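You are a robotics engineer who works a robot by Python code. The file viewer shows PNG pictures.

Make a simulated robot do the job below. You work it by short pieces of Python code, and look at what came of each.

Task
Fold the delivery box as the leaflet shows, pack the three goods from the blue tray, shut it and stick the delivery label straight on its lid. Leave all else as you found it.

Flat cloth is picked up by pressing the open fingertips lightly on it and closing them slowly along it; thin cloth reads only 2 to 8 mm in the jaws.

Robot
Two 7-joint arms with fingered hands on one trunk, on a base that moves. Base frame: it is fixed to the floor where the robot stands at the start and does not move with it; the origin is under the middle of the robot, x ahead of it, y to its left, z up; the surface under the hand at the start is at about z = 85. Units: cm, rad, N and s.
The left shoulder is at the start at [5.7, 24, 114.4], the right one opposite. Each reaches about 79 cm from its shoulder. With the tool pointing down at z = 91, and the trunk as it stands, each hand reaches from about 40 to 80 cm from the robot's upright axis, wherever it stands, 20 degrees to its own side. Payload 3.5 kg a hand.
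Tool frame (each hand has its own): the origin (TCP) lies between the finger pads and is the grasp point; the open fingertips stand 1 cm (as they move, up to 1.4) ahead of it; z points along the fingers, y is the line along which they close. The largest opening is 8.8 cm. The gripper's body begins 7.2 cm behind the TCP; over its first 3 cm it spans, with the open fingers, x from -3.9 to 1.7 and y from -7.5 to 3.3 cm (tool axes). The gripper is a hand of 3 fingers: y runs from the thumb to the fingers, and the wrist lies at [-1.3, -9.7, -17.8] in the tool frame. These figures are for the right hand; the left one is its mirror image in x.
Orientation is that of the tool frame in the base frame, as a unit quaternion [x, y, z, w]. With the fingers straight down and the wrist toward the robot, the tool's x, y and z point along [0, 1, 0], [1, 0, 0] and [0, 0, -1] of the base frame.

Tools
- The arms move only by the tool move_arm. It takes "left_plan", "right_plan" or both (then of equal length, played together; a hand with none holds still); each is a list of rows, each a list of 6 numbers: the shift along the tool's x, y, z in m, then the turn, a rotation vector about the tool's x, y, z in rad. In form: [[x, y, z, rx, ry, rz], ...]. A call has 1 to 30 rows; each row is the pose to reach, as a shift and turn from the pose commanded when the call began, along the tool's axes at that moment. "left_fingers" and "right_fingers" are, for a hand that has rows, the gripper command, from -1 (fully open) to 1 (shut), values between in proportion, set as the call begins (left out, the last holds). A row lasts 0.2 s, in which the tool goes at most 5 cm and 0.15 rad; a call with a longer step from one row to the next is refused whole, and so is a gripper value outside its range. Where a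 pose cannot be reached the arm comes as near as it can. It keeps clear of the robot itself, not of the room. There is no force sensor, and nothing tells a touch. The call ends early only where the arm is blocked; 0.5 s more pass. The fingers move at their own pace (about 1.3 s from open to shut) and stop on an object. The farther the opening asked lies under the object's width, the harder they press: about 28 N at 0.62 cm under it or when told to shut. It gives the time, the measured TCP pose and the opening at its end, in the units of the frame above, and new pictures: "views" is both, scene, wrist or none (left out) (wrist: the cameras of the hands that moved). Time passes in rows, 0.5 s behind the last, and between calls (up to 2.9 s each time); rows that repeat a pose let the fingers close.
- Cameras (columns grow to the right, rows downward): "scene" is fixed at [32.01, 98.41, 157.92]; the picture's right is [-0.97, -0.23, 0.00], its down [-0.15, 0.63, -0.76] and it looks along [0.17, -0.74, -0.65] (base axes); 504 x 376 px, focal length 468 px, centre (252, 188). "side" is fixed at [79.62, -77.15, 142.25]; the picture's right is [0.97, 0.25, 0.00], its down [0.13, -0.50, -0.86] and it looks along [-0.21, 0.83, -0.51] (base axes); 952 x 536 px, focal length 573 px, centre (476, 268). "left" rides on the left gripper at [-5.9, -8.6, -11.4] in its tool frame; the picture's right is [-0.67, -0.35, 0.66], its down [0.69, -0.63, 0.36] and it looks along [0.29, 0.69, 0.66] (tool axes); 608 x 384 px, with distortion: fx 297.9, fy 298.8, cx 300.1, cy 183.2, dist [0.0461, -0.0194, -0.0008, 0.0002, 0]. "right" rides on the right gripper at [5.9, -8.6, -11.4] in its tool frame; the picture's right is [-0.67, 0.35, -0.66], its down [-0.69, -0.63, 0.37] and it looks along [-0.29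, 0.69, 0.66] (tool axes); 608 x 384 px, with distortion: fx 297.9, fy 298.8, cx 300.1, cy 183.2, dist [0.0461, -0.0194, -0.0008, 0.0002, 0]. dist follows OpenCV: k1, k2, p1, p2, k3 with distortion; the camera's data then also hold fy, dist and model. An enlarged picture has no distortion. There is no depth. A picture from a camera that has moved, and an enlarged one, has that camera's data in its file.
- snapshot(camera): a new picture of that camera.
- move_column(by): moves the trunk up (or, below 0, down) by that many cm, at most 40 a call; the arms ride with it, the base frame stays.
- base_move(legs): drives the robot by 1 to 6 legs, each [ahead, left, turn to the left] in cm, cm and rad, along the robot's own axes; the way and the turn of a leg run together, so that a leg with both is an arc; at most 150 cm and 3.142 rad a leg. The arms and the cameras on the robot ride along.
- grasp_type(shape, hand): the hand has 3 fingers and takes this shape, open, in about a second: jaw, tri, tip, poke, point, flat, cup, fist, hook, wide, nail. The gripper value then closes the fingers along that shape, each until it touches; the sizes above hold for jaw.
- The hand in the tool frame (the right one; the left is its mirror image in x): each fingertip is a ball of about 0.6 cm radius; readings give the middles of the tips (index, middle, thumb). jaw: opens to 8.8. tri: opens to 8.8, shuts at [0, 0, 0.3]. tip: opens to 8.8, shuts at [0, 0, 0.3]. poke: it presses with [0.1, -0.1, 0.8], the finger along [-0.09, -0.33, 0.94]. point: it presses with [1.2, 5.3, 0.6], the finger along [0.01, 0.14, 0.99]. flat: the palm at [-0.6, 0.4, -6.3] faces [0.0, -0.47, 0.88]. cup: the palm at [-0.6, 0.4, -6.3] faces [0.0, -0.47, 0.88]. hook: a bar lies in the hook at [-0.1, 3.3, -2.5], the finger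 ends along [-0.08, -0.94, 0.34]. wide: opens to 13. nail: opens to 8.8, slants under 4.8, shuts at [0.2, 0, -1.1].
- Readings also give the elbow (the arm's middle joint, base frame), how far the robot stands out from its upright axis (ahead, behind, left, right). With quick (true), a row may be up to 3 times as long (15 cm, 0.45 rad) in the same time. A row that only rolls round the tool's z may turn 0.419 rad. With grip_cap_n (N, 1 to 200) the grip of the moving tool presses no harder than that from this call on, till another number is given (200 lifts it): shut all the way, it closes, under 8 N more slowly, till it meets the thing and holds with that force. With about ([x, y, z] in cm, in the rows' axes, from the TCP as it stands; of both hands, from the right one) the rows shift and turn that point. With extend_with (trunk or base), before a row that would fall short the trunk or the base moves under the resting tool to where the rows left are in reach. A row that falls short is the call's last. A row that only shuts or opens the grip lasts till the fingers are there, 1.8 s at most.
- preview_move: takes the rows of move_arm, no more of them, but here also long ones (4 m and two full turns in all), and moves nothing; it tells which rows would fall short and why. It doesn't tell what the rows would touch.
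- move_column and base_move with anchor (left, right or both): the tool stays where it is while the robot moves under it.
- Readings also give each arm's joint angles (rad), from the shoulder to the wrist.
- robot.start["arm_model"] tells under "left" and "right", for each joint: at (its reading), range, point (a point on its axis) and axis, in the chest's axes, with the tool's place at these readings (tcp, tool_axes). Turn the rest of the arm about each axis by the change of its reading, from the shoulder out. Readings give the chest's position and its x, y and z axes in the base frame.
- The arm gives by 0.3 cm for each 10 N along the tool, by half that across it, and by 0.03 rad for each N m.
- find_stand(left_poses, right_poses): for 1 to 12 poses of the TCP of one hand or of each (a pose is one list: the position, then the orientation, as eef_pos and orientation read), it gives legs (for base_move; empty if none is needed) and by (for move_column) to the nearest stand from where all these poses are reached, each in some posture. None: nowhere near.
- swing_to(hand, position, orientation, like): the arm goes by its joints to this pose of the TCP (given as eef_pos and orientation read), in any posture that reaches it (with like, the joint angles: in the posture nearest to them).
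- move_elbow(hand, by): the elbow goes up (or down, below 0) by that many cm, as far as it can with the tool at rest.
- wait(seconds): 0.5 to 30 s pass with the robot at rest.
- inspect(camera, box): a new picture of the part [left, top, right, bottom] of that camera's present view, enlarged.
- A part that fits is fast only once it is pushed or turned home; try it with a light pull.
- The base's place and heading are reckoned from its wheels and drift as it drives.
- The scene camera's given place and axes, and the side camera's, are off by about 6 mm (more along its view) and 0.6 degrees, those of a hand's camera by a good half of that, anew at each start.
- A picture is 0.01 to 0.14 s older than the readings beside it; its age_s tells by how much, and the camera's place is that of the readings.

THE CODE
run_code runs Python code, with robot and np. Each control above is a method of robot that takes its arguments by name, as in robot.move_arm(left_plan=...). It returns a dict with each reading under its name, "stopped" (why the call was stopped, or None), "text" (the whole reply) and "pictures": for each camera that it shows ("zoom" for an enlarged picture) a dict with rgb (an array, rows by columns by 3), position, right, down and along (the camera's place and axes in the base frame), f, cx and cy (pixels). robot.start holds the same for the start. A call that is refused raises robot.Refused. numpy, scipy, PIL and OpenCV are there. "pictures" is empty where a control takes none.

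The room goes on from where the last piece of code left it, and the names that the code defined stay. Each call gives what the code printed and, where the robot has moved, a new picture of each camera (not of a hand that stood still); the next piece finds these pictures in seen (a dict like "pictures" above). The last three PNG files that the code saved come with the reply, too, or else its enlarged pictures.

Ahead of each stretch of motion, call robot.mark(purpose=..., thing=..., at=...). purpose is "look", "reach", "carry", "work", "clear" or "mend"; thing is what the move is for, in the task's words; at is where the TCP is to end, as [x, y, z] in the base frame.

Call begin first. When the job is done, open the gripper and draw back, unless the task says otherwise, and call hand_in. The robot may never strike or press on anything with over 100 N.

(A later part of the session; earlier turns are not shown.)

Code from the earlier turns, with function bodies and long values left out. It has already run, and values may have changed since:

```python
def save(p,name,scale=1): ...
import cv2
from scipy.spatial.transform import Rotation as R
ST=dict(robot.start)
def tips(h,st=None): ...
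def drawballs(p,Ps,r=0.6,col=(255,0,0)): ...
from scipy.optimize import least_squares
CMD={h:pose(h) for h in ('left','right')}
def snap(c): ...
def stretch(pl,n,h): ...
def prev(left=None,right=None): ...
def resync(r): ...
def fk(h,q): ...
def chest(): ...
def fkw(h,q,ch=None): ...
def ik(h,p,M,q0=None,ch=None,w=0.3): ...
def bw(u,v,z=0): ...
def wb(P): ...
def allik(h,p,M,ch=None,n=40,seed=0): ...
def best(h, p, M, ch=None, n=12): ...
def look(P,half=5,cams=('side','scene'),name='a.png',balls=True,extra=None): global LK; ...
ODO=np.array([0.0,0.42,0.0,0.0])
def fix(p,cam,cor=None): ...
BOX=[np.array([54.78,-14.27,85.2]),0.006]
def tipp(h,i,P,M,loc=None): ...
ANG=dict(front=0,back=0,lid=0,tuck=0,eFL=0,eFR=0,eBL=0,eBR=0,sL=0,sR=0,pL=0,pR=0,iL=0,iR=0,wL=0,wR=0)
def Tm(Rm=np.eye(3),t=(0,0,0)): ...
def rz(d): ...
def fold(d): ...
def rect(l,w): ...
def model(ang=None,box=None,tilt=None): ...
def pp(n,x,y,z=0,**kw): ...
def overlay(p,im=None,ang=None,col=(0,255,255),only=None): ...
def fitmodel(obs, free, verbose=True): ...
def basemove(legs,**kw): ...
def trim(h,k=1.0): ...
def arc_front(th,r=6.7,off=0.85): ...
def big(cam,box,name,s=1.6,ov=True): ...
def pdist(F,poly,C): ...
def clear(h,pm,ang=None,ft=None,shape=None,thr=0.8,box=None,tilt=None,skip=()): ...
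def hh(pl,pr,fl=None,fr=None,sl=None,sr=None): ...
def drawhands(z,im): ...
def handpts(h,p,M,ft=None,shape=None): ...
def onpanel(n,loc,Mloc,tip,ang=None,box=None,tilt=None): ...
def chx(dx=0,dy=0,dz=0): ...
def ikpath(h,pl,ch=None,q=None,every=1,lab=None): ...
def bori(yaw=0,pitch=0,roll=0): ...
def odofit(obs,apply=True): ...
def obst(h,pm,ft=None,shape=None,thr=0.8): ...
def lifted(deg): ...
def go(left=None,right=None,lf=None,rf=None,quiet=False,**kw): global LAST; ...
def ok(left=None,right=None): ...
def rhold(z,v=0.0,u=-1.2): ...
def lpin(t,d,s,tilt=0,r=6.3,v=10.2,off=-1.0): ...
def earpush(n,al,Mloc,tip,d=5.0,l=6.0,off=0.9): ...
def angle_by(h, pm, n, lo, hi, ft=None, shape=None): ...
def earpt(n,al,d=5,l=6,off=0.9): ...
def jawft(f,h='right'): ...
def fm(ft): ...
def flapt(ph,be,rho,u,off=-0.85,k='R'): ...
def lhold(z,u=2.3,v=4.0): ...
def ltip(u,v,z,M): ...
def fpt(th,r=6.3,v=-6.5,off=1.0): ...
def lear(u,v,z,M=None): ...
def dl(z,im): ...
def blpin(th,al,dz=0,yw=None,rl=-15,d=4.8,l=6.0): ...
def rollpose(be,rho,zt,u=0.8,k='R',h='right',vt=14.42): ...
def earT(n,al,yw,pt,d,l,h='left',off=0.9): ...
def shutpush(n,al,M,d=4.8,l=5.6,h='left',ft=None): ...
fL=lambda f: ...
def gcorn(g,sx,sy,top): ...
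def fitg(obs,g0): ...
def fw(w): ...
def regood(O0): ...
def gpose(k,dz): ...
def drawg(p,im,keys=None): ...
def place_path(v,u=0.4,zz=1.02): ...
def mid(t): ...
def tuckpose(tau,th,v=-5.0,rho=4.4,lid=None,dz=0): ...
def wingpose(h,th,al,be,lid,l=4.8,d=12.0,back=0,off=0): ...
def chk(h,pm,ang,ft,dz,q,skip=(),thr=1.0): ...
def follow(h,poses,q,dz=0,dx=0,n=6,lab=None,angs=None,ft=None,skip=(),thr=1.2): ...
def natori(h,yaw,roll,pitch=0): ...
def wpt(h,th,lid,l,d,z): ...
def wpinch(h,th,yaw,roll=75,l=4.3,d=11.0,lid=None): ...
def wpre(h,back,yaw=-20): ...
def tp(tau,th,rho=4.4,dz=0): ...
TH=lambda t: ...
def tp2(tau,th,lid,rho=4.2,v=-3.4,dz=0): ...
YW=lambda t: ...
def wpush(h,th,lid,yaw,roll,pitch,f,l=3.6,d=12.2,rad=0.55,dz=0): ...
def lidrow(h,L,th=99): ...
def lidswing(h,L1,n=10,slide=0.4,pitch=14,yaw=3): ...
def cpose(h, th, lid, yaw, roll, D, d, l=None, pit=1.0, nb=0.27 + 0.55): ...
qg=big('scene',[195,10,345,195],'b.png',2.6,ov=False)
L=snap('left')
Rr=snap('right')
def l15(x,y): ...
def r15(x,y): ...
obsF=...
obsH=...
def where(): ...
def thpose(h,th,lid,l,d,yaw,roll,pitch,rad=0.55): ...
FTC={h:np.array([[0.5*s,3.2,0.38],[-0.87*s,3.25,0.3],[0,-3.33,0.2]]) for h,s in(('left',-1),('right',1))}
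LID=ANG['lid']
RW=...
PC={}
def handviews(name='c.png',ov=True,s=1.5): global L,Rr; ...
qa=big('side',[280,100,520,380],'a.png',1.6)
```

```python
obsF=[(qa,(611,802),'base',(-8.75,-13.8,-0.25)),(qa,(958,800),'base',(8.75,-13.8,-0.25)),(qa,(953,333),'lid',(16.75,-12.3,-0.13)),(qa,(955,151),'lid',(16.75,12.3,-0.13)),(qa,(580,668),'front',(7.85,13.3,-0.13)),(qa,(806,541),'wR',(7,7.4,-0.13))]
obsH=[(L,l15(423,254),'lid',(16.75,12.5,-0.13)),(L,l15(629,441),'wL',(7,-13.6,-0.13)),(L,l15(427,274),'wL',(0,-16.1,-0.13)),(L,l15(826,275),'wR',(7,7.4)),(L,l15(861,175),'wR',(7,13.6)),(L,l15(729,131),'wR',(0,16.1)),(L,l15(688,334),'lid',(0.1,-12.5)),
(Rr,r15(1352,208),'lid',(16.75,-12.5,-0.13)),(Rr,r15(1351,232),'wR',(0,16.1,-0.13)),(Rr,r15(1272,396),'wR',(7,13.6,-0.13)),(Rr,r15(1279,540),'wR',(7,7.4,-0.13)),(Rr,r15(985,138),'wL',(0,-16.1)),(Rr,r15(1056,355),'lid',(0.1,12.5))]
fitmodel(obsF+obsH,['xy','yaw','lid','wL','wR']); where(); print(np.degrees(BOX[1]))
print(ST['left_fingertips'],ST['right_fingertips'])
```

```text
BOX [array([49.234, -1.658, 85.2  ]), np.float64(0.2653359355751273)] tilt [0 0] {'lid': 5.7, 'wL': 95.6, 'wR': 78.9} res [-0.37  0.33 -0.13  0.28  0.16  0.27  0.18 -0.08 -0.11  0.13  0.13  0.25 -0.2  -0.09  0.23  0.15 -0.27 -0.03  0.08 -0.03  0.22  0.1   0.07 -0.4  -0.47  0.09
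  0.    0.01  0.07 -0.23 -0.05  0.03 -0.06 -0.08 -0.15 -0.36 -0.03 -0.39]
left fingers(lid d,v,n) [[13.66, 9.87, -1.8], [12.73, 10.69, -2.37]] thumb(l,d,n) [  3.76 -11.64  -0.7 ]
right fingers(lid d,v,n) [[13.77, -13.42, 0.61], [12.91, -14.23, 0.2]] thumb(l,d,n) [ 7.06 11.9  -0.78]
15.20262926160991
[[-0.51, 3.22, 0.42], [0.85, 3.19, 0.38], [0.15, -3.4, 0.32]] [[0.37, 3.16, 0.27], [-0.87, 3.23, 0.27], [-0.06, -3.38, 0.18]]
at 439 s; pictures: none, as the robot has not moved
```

```python
LID=5.3
def relyaw(h):
    M=R.from_euler('z',-BOX[1]).as_matrix()@CMD[h][1]
    f=lambda x:R.from_matrix(R.from_euler('z',-BOX[1]).as_matrix()@natori(h,*x)@M.T).as_rotvec()
    return np.round(least_squares(f,[10,50,15]).x,1)
print(relyaw('left'),relyaw('right'))
RW={'left':[(86,3.8,11.6,19,50,16,0.45),(75,3.8,11.5,18,50,17,0.5),(64,3.8,11.4,16,50,19,0.55),(54,3.8,11.2,14,50,21,0.6),(50,3.8,11.0,13,50,23,0.8),(50,3.8,10.8,12,50,25,0.9),(50,3.8,10.8,12,50,26,0.9)],
    'right':[(78,7.0,11.9,7,50,16,0.55),(74,6.8,11.8,6,50,17,0.55),(65,6.5,11.6,5,50,19,0.6),(55,6.2,11.4,4,50,21,0.7),(49,5.8,11.2,4,50,23,1.0),(49,4.7,11.0,4,50,25,1.1),(50,3.8,10.8,4,50,26,0.9)]}
for h,n in(('left','wL'),('right','wR')):
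    PC[h]=[thpose(h,t,LID,l,d,y,r,p,rad) for t,l,d,y,r,p,rad in RW[h]]
    fut=[thpose(h,t,LID,3.8,10.8,y,50,26) for t,y in((70,8),(85,11),(99,13))]
    q=None; print(h,np.round(wb(CMD[h][0]),2))
    for pm,th in zip(PC[h]+fut,[r[0] for r in RW[h]]+[70,85,99]):
        F=model({n:th,'lid':LID})[0]; T=FTC[h]@pm[1].T+pm[0]; q,e=ik(h,pm[0],pm[1],q); J=fkw(h,q)[2]
        print('  ',np.round(wb(pm[0]),2),'f',np.round((T[:2]-F['lid'][:3,3])@F['lid'][:3,:3],1).tolist(),'wd %.1f'%np.linalg.norm(J[5]-J[1]),clear(h,pm,{n:max(th,52),'lid':LID},FTC[h],thr=1.5))
print(ok(left=PC['left'],right=PC['right']+fut))
```

```text
[21.8 51.8 16.6] [ 7.2 48.3 15.7]
left [ 8.37 11.81 20.68]
   [ 8.41 12.54 20.43] f [[13.4, 10.9, -2.0], [12.6, 11.8, -2.6]] wd 44.7 f0-lid 1.4, tip0-lid 1.2, th-wL 0.4, tip2-wL -0.1
   [ 8.67 13.34 20.39] f [[13.4, 11.8, -2.3], [12.6, 12.7, -2.9]] wd 44.5 tip0-lid 1.4, th-wL 0.5, tip2-wL -0.1
   [ 9.08 14.13 20.41] f [[13.6, 12.7, -2.7], [12.7, 13.6, -3.3]] wd 44.0 th-wL 0.5, tip2-wL -0.0
   [ 9.56 14.78 20.33] f [[13.6, 13.4, -3.2], [12.8, 14.3, -3.8]] wd 43.6 th-wL 0.4, tip2-wL 0.0
   [ 9.86 15.16 20.24] f [[13.6, 13.8, -3.5], [12.8, 14.8, -4.1]] wd 43.4 th-wL 0.7, tip2-wL 0.4
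   [ 9.89 15.3  20.15] f [[13.6, 14.0, -3.5], [12.8, 14.9, -4.1]] wd 43.0 th-wL 0.8, tip2-wL 0.5
   [ 9.86 15.3  20.2 ] f [[13.7, 14.0, -3.4], [12.9, 14.9, -4.1]] wd 42.9 th-wL 0.8, tip2-wL 0.5
   [ 8.76 14.26 20.2 ] f [[13.8, 13.2, -2.4], [12.9, 14.1, -3.0]] wd 41.2 th-wL 0.5, tip2-wL -0.0
   [ 8.31 13.16 20.18] f [[13.7, 12.0, -1.9], [12.9, 12.9, -2.5]] wd 41.5 f0-lid 1.1, tip0-lid 1.0, f0-wL 1.3, tip0-wL 1.4, th-wL 0.5, tip2-wL -0.0
   [ 8.13 12.12 20.17] f [[13.7, 10.8, -1.7], [12.9, 11.7, -2.3]] wd 41.9 f0-lid 0.9, tip0-lid 0.8, tip1-lid 1.5, f0-wL 1.3, th-wL 0.6, tip2-wL -0.0
right [  5.56 -14.48  20.69]
   [  5.59 -14.5   20.72] f [[13.8, -13.5, 0.5], [12.9, -14.4, 0.1]] wd 54.4 f0-lid 1.0, tip0-lid 0.5, tip1-lid 1.3, f0-wR 0.6, tip0-wR 0.0, tip1-wR 1.0, th-wR 0.6, tip2-wR -0.0
   [  5.94 -14.97  20.68] f [[13.9, -14.0, 0.2], [12.9, -15.0, -0.2]] wd 54.5 f0-lid 1.5, tip0-lid 0.9, f0-wR 1.2, tip0-wR 0.6, th-wR 0.5, tip2-wR -0.0
   [  6.69 -15.9   20.6 ] f [[13.9, -15.0, -0.5], [13.0, -15.9, -1.0]] wd 55.0 th-wR 0.5, tip2-wR 0.0
   [  7.65 -16.77  20.53] f [[13.9, -15.9, -1.5], [13.0, -16.9, -1.9]] wd 55.8 th-wR 0.5, tip2-wR 0.1
   [  8.59 -17.18  20.45] f [[13.9, -16.3, -2.4], [13.0, -17.3, -2.8]] wd 56.6 th-wR 1.1, tip2-wR 0.7
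   [  9.43 -16.54  20.36] f [[13.9, -15.7, -3.2], [13.0, -16.6, -3.7]] wd 56.9 th-wR 1.1, tip2-wR 0.8
   [  9.9  -15.76  20.22] f [[13.8, -14.9, -3.6], [12.9, -15.9, -4.1]] wd 57.0 th-wR 0.8, tip2-wR 0.5
   [  8.76 -14.26  20.2 ] f [[13.8, -13.2, -2.4], [12.9, -14.1, -3.0]] wd 56.5 th-wR 0.5, tip2-wR -0.0
   [  8.31 -13.16  20.18] f [[13.7, -12.0, -1.9], [12.9, -12.9, -2.5]] wd 56.4 f0-lid 1.1, tip0-lid 1.0, f0-wR 1.3, tip0-wR 1.4, th-wR 0.5, tip2-wR -0.0
   [  8.13 -12.12  20.17] f [[13.7, -10.8, -1.7], [12.9, -11.7, -2.3]] wd 56.4 f0-lid 0.9, tip0-lid 0.8, tip1-lid 1.5, f0-wR 1.3, th-wR 0.6, tip2-wR -0.0
every row is in reach
left fingertips at the last pose, as now bent (base frame): [[57.5, 14.8, 106.8], [57.8, 15.9, 106.0], [51.6, 15.2, 103.7]]
right fingertips at the last pose, as now bent (base frame): [[62.3, -9.1, 106.8], [63.1, -9.7, 106.0], [57.5, -12.3, 103.7]]
True
at 439 s; pictures: scene, side
```

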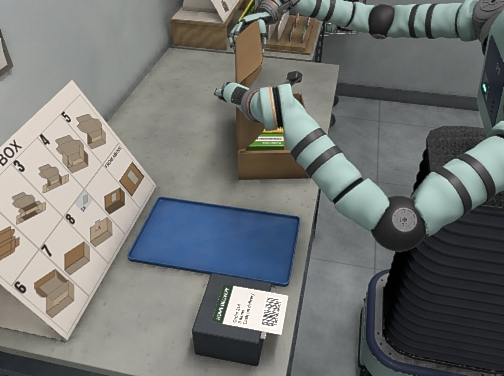

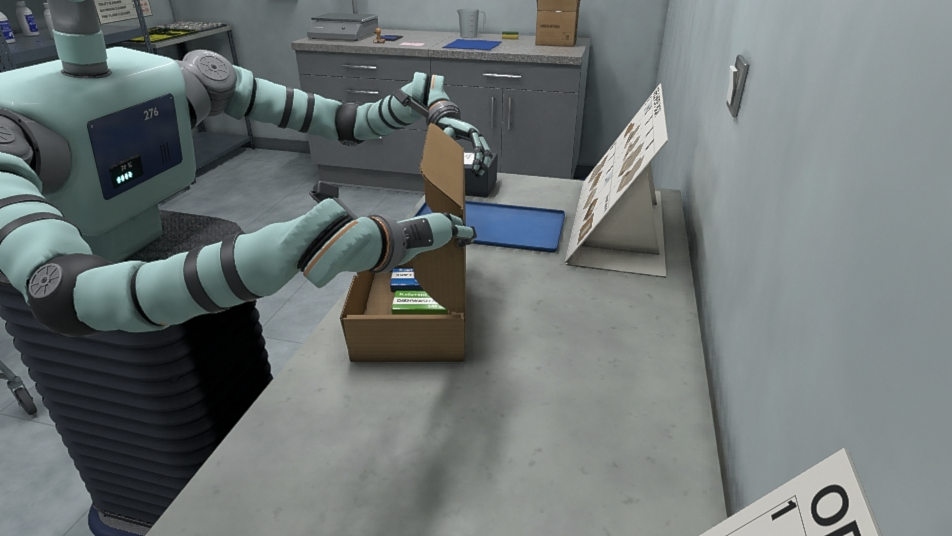

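```python
RW={'left':[(86,3.8,11.6,21,51,16,0.45),(75,3.8,11.5,21,51,16,0.5),(64,3.8,11.4,22,50,16,0.55),(54,3.8,11.3,23,50,16,0.6),(48,3.8,11.2,24,50,16,1.1)],
    'right':[(78,7.0,11.9,7,49,16,0.55),(74,6.8,11.8,6,49,17,0.55),(65,6.5,11.6,5,50,18,0.6),(55,6.2,11.4,4,50,19,0.7),(48,5.9,11.3,4,50,20,1.1)]}
for h in PC: PC[h]=[thpose(h,t,LID,l,d,y,r,p,rad) for t,l,d,y,r,p,rad in RW[h]]
robot.mark(purpose='mend',thing='lid wings',at=list(PC['right'][-1][0]))
if go(left=PC['left'],right=PC['right']):
    r=basemove([[5.5,0,0.1]],anchor='both')
    trim('left'); trim('right')
ANG['wL']=ANG['wR']=52; ANG['lid']=4.5
qa=big('side',[280,100,520,380],'a.png',1.6)
handviews('b.png')
```

```text
NOTE ["left joints allow a turn about the tool's z of: [1.222, -2.269]", "right joints allow a turn about the tool's z of: [1.571, -0.175]"]
left at [ 55.05  15.1  105.28] err [-0.09 -0.23  0.05] rot [ 0.    -0.002 -0.01 ] w 5.22 q [0.965, 0.841, -0.354, 1.489, 1.73, -1.061, 0.712] elb [20.08, 40.39, 104.08]
   tips [[57.99, 13.9, 106.14], [58.36, 14.86, 105.26], [52.01, 15.41, 104.23]]
right at [ 62.18 -16.01 105.49] err [-0.04  0.14 -0.1 ] rot [0.003 0.006 0.013] w 5.33 q [1.279, 0.621, -0.377, 0.717, 2.218, -1.234, 0.042] elb [26.02, -34.7, 108.75]
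   tips [[64.85, -14.4, 106.7], [65.43, -15.21, 105.79], [59.28, -16.83, 104.15]]
None [-3.82  -0.65   0.091]
left at [ 54.63  14.77 105.31] err [-0.51 -0.56  0.08] rot [ 0.006 -0.005 -0.01 ] w 5.25 q [0.962, 0.813, -0.421, 1.66, 1.656, -1.051, 0.843] elb [21.34, 42.59, 103.22]
   tips [[57.56, 13.57, 106.17], [57.94, 14.54, 105.3], [51.46, 15.08, 104.18]]
right at [ 61.71 -16.44 105.62] err [-0.51 -0.29  0.03] rot [ 0.005 -0.     0.004] w 5.34 q [0.916, 0.915, -0.312, 1.332, 2.15, -1.051, 0.291] elb [27.45, -41.33, 104.74]
   tips [[64.39, -14.85, 106.85], [64.96, -15.67, 105.95], [58.81, -17.24, 104.26]]
at 442 s; pictures: scene, right, left, side, a.png, b.png
```

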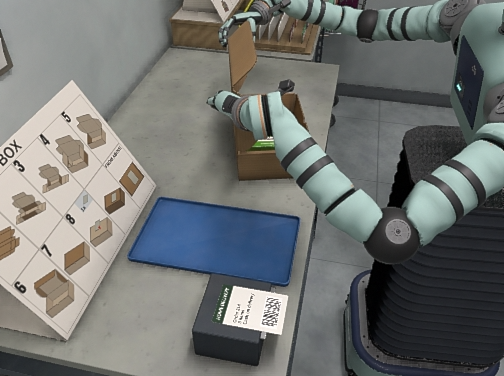

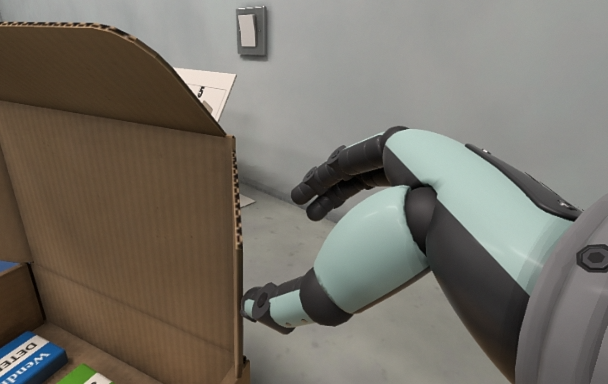

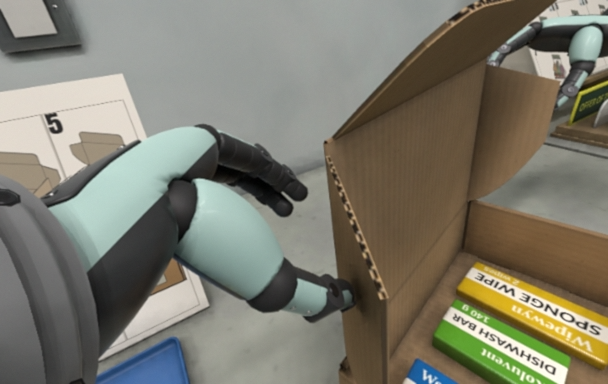

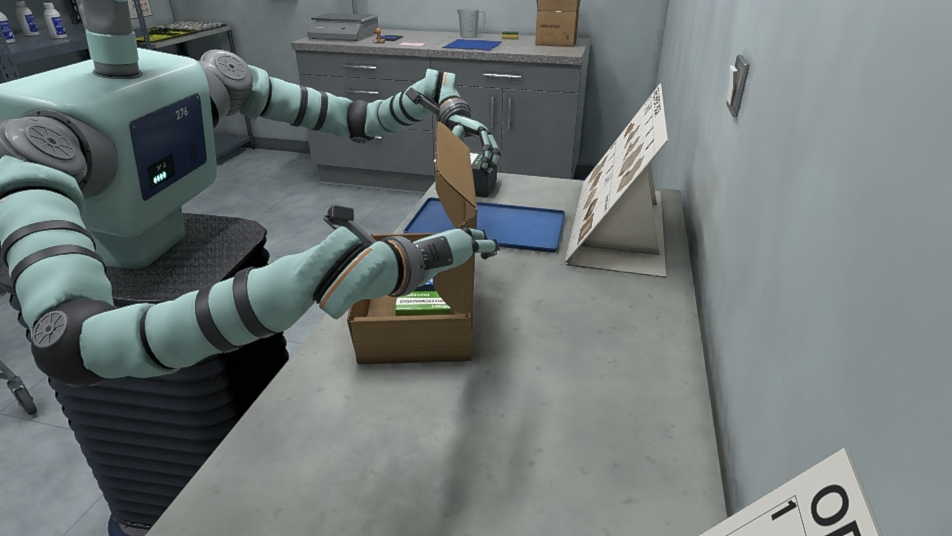

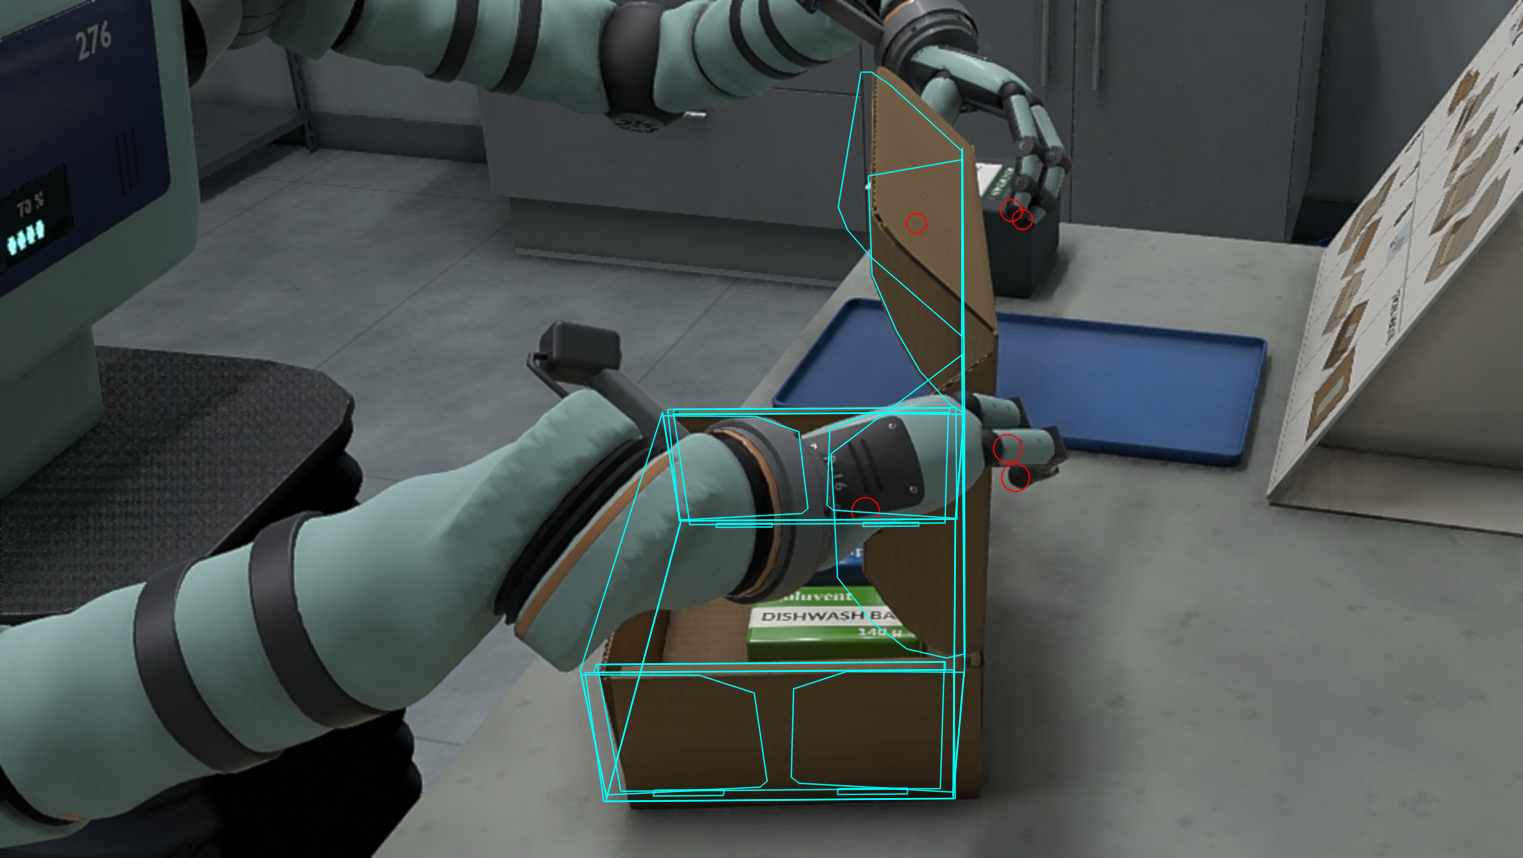

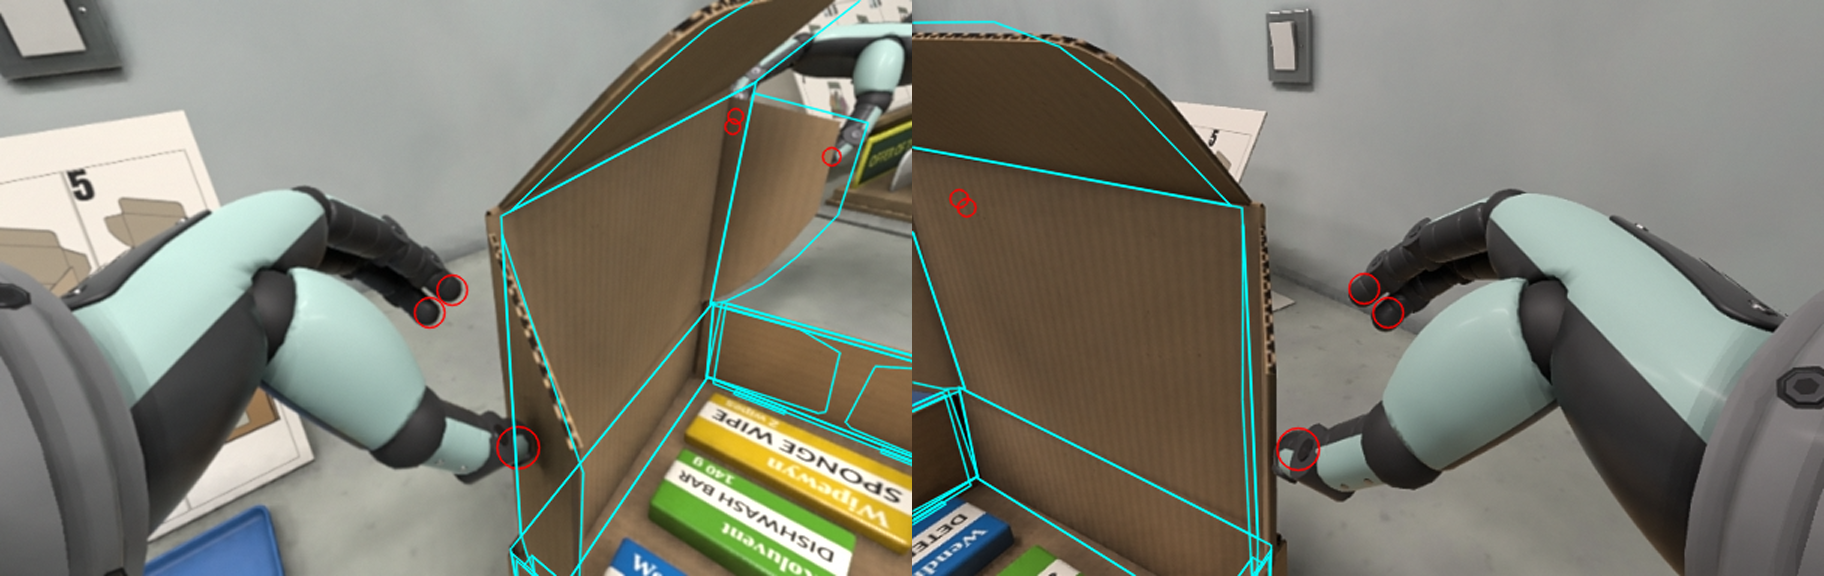

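```python
qg=big('scene',[195,10,345,195],'a.png',2.6,ov=False)
qz=big('left',[500,40,608,140],'b.png',1.6,ov=False)
qy=big('right',[190,220,330,384],'c.png',1.6,ov=False)
```

```text
at 442 s; pictures: a.png, b.png, c.png
```

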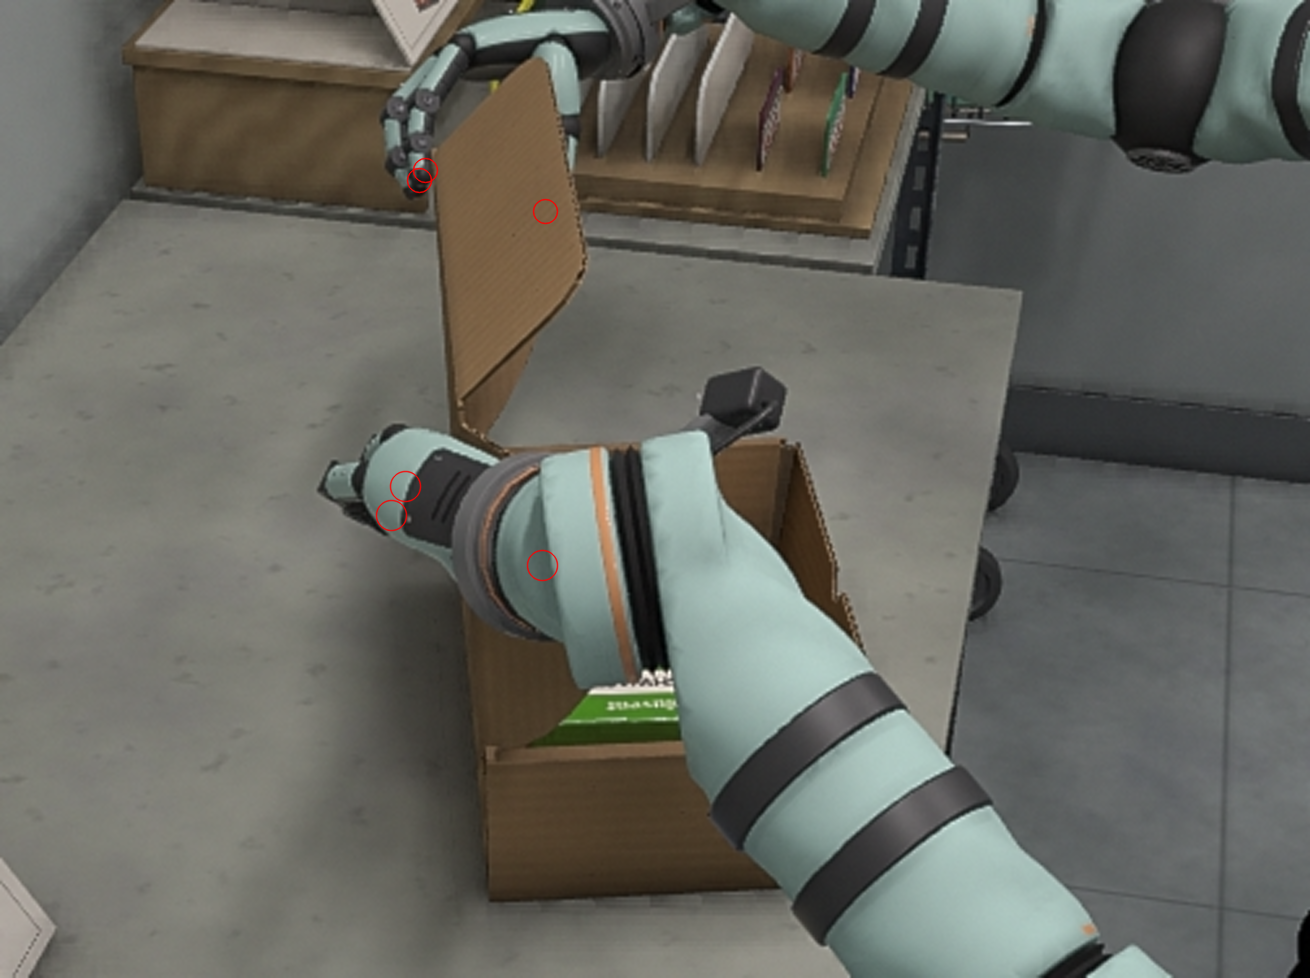

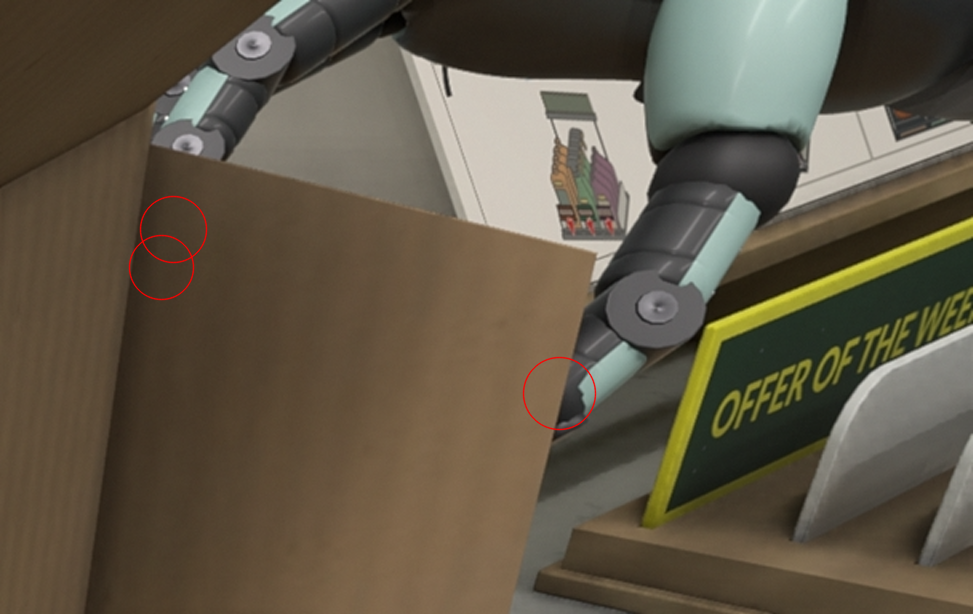

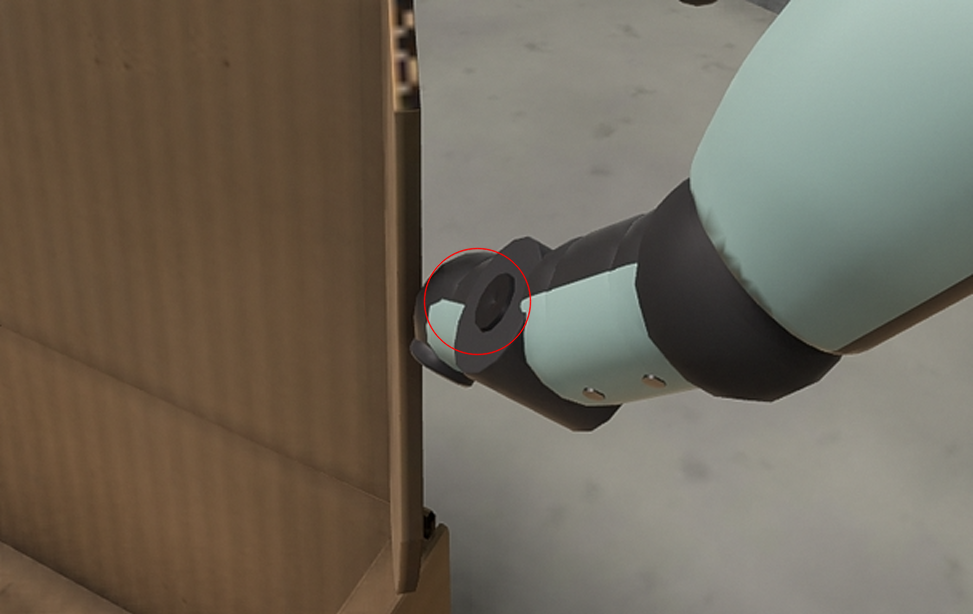

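```python
obsF=[(qa,(631,807),'base',(-8.75,-13.8,-0.25)),(qa,(980,797),'base',(8.75,-13.8,-0.25)),(qa,(995,331),'lid',(16.75,-12.3,-0.13)),(qa,(972,147),'lid',(16.75,12.3,-0.13)),(qa,(865,577),'wR',(7,7.4,-0.13)),
(qg,(491,900),'base',(8.75,13.8,-0.25)),(qg,(798,444),'front',(7.85,13.3,-0.13)),(qg,(461,403),'lid',(16.75,12.3,-0.13))]
fitmodel(obsF,['xy','yaw','lid','wR']); where()
obsH=[(L,l15(492,212),'lid',(16.75,12.5,-0.13)),(L,l15(575,448),'wL',(7,-13.6,-0.13)),(L,l15(494,232),'wL',(0,-16.1,-0.13)),(L,l15(817,209),'wR',(7,7.4)),(qz,(596,254),'wR',(7,13.6)),(qz,(149,145),'wR',(0,16.1)),(L,l15(703,303),'lid',(0.1,-12.5)),
(Rr,r15(1258,205),'lid',(16.75,-12.5,-0.13)),(qy,(407,110),'wR',(7,13.6,-0.13)),(qy,(409,542),'wR',(7,7.4,-0.13)),(qy,(388,503),'lid',(0.1,-12.5)),(Rr,r15(954,393),'lid',(0.1,12.5))]
fitmodel(obsH,['xy','yaw','lid','wL','wR']); where()
fitmodel(obsH+obsF,['xy','yaw','lid','wL','wR']); where(); print(np.degrees(BOX[1]))
```

```text
BOX [array([49.927, -1.379, 85.2  ]), np.float64(0.3005276407085774)] tilt [0 0] {'lid': 4.3, 'wR': 53.8} res [-0.17  0.21 -0.01  0.16 -0.09  0.17 -0.06  0.    0.11 -0.15 -0.11  0.32 -0.05 -0.07 -0.06  0.18]
left fingers(lid d,v,n) [[13.11, 12.01, -2.4], [12.23, 12.83, -3.06]] thumb(l,d,n) [  4.05 -11.1   -0.35]
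right fingers(lid d,v,n) [[13.77, -17.15, -0.51], [12.87, -18.11, -0.81]] thumb(l,d,n) [ 7.57 11.17 -1.  ]
BOX [array([49.328, -1.946, 85.2  ]), np.float64(0.30709562900111076)] tilt [0 0] {'lid': 1.8, 'wL': 51.2, 'wR': 53.4} res [-0.08  0.12  0.07  0.35 -0.11  0.13  0.36  0.02  0.21 -0.22  0.04 -0.13 -0.02  0.06  0.21 -0.16  0.14 -0.21  0.12 -0.23  0.01 -0.17  0.13  0.  ]
left fingers(lid d,v,n) [[13.24, 12.3, -2.65], [12.39, 13.11, -3.35]] thumb(l,d,n) [  3.97 -10.99  -0.77]
right fingers(lid d,v,n) [[13.81, -16.86, -0.53], [12.93, -17.81, -0.87]] thumb(l,d,n) [ 7.26 10.95 -0.76]
BOX [array([49.607, -1.721, 85.2  ]), np.float64(0.30447875107552885)] tilt [0 0] {'lid': 3.0, 'wL': 52.6, 'wR': 53.3} res [-0.17  0.14  0.09  0.42 -0.2   0.15  0.12  0.14  0.14 -0.09  0.04 -0.13 -0.39  0.02  0.1  -0.18  0.06 -0.16  0.11 -0.32  0.1  -0.46  0.5  -0.23 -0.55  0.4
 -0.36  0.3  -0.04  0.26 -0.11  0.08 -0.02 -0.11  0.34  0.18  0.26 -0.22 -0.01  0.09]
left fingers(lid d,v,n) [[13.17, 12.2, -2.56], [12.31, 13.01, -3.24]] thumb(l,d,n) [  4.   -11.04  -0.69]
right fingers(lid d,v,n) [[13.79, -16.96, -0.53], [12.9, -17.92, -0.86]] thumb(l,d,n) [ 7.38 11.05 -0.81]
17.44534738804218
at 442 s; pictures: none, as the robot has not moved
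```

```python
O0=ODO.copy(); ODO[:2]+=[-0.25,-0.45]; regood(O0)
for P in (qa,qg): P['position']=P['position']+[-0.25,-0.45,0]
fitmodel(obsH+obsF,['xy','yaw','lid','wL','wR']); where(); print(np.degrees(BOX[1]),relyaw('left'),relyaw('right'))
LID=ANG['lid']
RW={'left':[(52,4.0,11.0,22,50,17,0.6),(52,4.0,11.0,22,50,18,0.6),(52,4.0,11.0,22,50,19,0.65),(52,4.0,11.0,22,50,20,0.65),(52,4.0,11.0,22,50,21,0.65),(53,4.0,11.0,22,50,22,0.6)],
    'right':[(53,7.4,11.0,2,50,20,1.5),(53,6.8,11.0,5,50,20,1.8),(53,5.7,11.0,10,50,21,1.7),(53,4.6,11.0,15,50,21,1.4),(53,4.0,11.0,19,50,22,1.0),(53,4.0,11.0,21,50,22,0.6)]}
FU=[(61,3.95),(70,3.9),(80,3.9),(90,3.9),(99,3.9)]
PU={}
for h,n in(('left','wL'),('right','wR')):
    PC[h]=[thpose(h,t,LID,l,d,y,r,p,rad) for t,l,d,y,r,p,rad in RW[h]]
    PU[h]=[thpose(h,t,LID,l,11.0,21,50,22,0.6) for t,l in FU]
    q=None; print(h,np.round(wb(CMD[h][0]),2))
    for pm,th in zip(PC[h]+PU[h],[r[0] for r in RW[h]]+[f[0] for f in FU]):
        F=model({n:th,'lid':LID})[0]; T=FTC[h]@pm[1].T+pm[0]; q,e=ik(h,pm[0],pm[1],q); J=fkw(h,q)[2]
        print('  ',np.round(wb(pm[0]),2),'f',np.round((T[:2]-F['lid'][:3,3])@F['lid'][:3,:3],1).tolist(),'wd %.1f'%np.linalg.norm(J[5]-J[1]),clear(h,pm,{n:max(th,52),'lid':LID},FTC[h],thr=1.5))
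print(ok(left=PC['left']+PU['left'],right=PC['right']+PU['right']))
```

```text
BOX [array([49.464, -1.886, 85.2  ]), np.float64(0.3065159716863831)] tilt [0 0] {'lid': 2.8, 'wL': 50.7, 'wR': 53.0} res [ 0.02  0.14  0.09  0.48 -0.01  0.15  0.29  0.1   0.28 -0.13  0.2  -0.14 -0.18  0.02  0.11 -0.15  0.12 -0.09  0.16 -0.19  0.09 -0.29  0.31 -0.09 -0.31  0.24
 -0.15  0.12  0.2   0.14  0.09 -0.01  0.24 -0.25  0.19  0.35  0.08 -0.1  -0.2   0.23]
left fingers(lid d,v,n) [[13.18, 12.29, -2.73], [12.33, 13.1, -3.41]] thumb(l,d,n) [  3.94 -11.03  -0.75]
right fingers(lid d,v,n) [[13.79, -16.87, -0.64], [12.9, -17.82, -0.96]] thumb(l,d,n) [ 7.23 11.03 -0.76]
17.562071530981193 [26.9 50.7 16.7] [ 1.9 49.5 20.1]
left [ 9.95 14.32 20.11]
   [ 9.95 14.54 19.99] f [[13.1, 12.8, -2.9], [12.3, 13.6, -3.6]] wd 42.7 th-wL 0.5, tip2-wL 0.0
   [ 9.93 14.54 20.04] f [[13.2, 12.8, -2.8], [12.4, 13.6, -3.5]] wd 42.5 th-wL 0.5, tip2-wL 0.0
   [ 9.94 14.58 20.09] f [[13.3, 12.8, -2.8], [12.5, 13.7, -3.5]] wd 42.4 th-wL 0.5, tip2-wL 0.1
   [ 9.92 14.58 20.14] f [[13.4, 12.8, -2.8], [12.6, 13.7, -3.5]] wd 42.2 th-wL 0.5, tip2-wL 0.1
   [ 9.9  14.58 20.19] f [[13.5, 12.8, -2.7], [12.7, 13.7, -3.5]] wd 42.1 th-wL 0.5, tip2-wL 0.1
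   [ 9.79 14.5  20.25] f [[13.6, 12.7, -2.6], [12.9, 13.6, -3.4]] wd 41.8 th-wL 0.4, tip2-wL 0.0
   [ 9.45 14.13 20.27] f [[13.6, 12.4, -2.3], [12.9, 13.3, -3.0]] wd 41.3 tip0-lid 1.4, th-wL 0.5, tip2-wL 0.0
   [ 9.12 13.6  20.28] f [[13.6, 11.9, -2.0], [12.9, 12.7, -2.7]] wd 41.1 f0-lid 1.3, tip0-lid 1.1, f0-wL 1.4, tip0-wL 1.4, th-wL 0.5, tip2-wL 0.0
   [ 8.79 12.98 20.28] f [[13.6, 11.3, -1.6], [12.9, 12.1, -2.4]] wd 40.9 f0-lid 0.9, tip0-lid 0.8, f0-wL 1.3, tip0-wL 1.4, th-wL 0.6, tip2-wL 0.0
   [ 8.58 12.32 20.29] f [[13.6, 10.6, -1.4], [12.9, 11.5, -2.2]] wd 40.8 f0-lid 0.7, tip0-lid 0.6, tip1-lid 1.3, f0-wL 1.4, th-wL 0.6, tip2-wL 0.0
   [ 8.5  11.7  20.29] f [[13.6, 10.0, -1.3], [12.9, 10.8, -2.1]] wd 40.9 f0-lid 0.6, tip0-lid 0.5, f1-lid 1.4, tip1-lid 1.2, f0-tuck 1.1, f0-wL 1.4, th-wL 0.6, tip2-wL 0.0
right [  7.28 -17.57  20.42]
   [  7.84 -18.4   20.28] f [[13.7, -17.7, -1.1], [12.8, -18.6, -1.6]] wd 51.0 th-wR 1.5, tip2-wR 1.0
   [  8.5  -18.11  20.25] f [[13.6, -17.2, -1.7], [12.8, -18.2, -2.2]] wd 52.2 tip2-wR 1.2
   [  9.27 -17.08  20.28] f [[13.7, -15.9, -2.4], [12.9, -16.8, -3.0]] wd 53.6 th-wR 1.5, tip2-wR 1.1
   [  9.92 -15.89  20.24] f [[13.6, -14.5, -2.9], [12.8, -15.4, -3.6]] wd 55.0 th-wR 1.2, tip2-wR 0.8
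   [ 10.08 -14.98  20.26] f [[13.7, -13.4, -3.0], [12.9, -14.2, -3.7]] wd 55.7 th-wR 0.8, tip2-wR 0.4
   [  9.81 -14.55  20.25] f [[13.6, -12.8, -2.7], [12.9, -13.7, -3.4]] wd 55.8 th-wR 0.4, tip2-wR 0.0
   [  9.45 -14.13  20.27] f [[13.6, -12.4, -2.3], [12.9, -13.3, -3.0]] wd 55.3 tip0-lid 1.4, th-wR 0.5, tip2-wR 0.0
   [  9.12 -13.6   20.28] f [[13.6, -11.9, -2.0], [12.9, -12.7, -2.7]] wd 54.8 f0-lid 1.3, tip0-lid 1.1, f0-wR 1.4, tip0-wR 1.4, th-wR 0.5, tip2-wR 0.0
   [  8.79 -12.98  20.28] f [[13.6, -11.3, -1.6], [12.9, -12.1, -2.4]] wd 54.3 f0-lid 0.9, tip0-lid 0.8, f0-wR 1.3, tip0-wR 1.4, th-wR 0.6, tip2-wR 0.0
   [  8.58 -12.32  20.29] f [[13.6, -10.6, -1.4], [12.9, -11.5, -2.2]] wd 53.8 f0-lid 0.7, tip0-lid 0.6, tip1-lid 1.3, f0-wR 1.4, th-wR 0.6, tip2-wR 0.0
   [  8.5  -11.7   20.29] f [[13.6, -10.0, -1.3], [12.9, -10.8, -2.1]] wd 53.5 f0-lid 0.6, tip0-lid 0.5, f1-lid 1.4, tip1-lid 1.2, f0-tuck 1.1, f0-wR 1.4, th-wR 0.6, tip2-wR 0.0
every row is in reach
left fingertips at the last pose, as now bent (base frame): [[57.0, 11.0, 106.6], [57.5, 12.0, 105.7], [51.0, 12.0, 104.0]]
right fingertips at the last pose, as now bent (base frame): [[63.1, -7.8, 106.7], [64.0, -8.5, 105.8], [58.7, -12.0, 104.0]]
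True
at 442 s; pictures: scene, side
```

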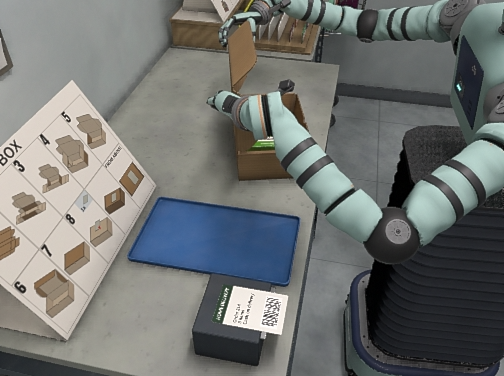

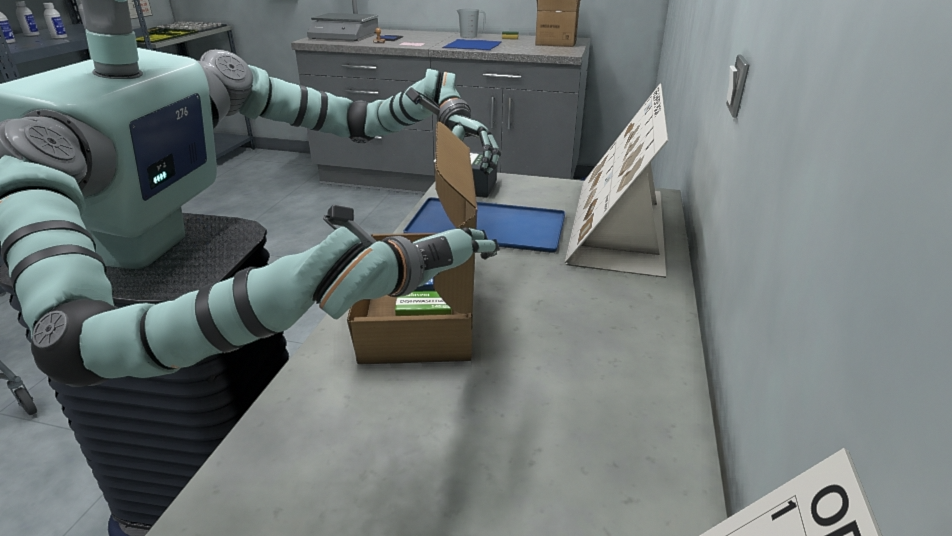

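```python
robot.mark(purpose='mend',thing='lid wings',at=list(PU['right'][-1][0]))
go(left=PC['left'],right=PC['right'])
qa=big('side',[280,100,520,380],'a.png',1.6)
handviews('b.png'); where()
```

```text
NOTE ["left joints allow a turn about the tool's z of: [2.269, -2.269]", "right joints allow a turn about the tool's z of: [2.094, -0.349]"]
left at [ 54.56  15.11 105.34] err [ 0.13  0.22 -0.11] rot [-0.001  0.     0.003] w 5.23 q [0.897, 0.82, -0.405, 1.775, 1.426, -0.96, 0.944] elb [19.87, 43.17, 102.16]
   tips [[57.49, 14.15, 106.48], [57.87, 15.16, 105.65], [51.45, 15.21, 104.04]]
right at [ 63.28 -12.59 105.41] err [ 0.07  0.21 -0.04] rot [-0.002 -0.002  0.002] w 5.34 q [1.197, 0.731, -0.354, 0.876, 2.36, -1.492, 0.033] elb [32.78, -34.37, 108.08]
   tips [[65.24, -10.15, 106.59], [66.1, -10.82, 105.81], [60.96, -14.47, 103.98]]
left fingers(lid d,v,n) [[13.49, 12.87, -2.82], [12.69, 13.72, -3.51]] thumb(l,d,n) [  3.99 -10.89  -0.87]
right fingers(lid d,v,n) [[13.6, -12.63, -2.87], [12.85, -13.54, -3.52]] thumb(l,d,n) [ 3.73 10.84 -0.91]
at 444 s; pictures: scene, right, left, side, a.png, b.png
```

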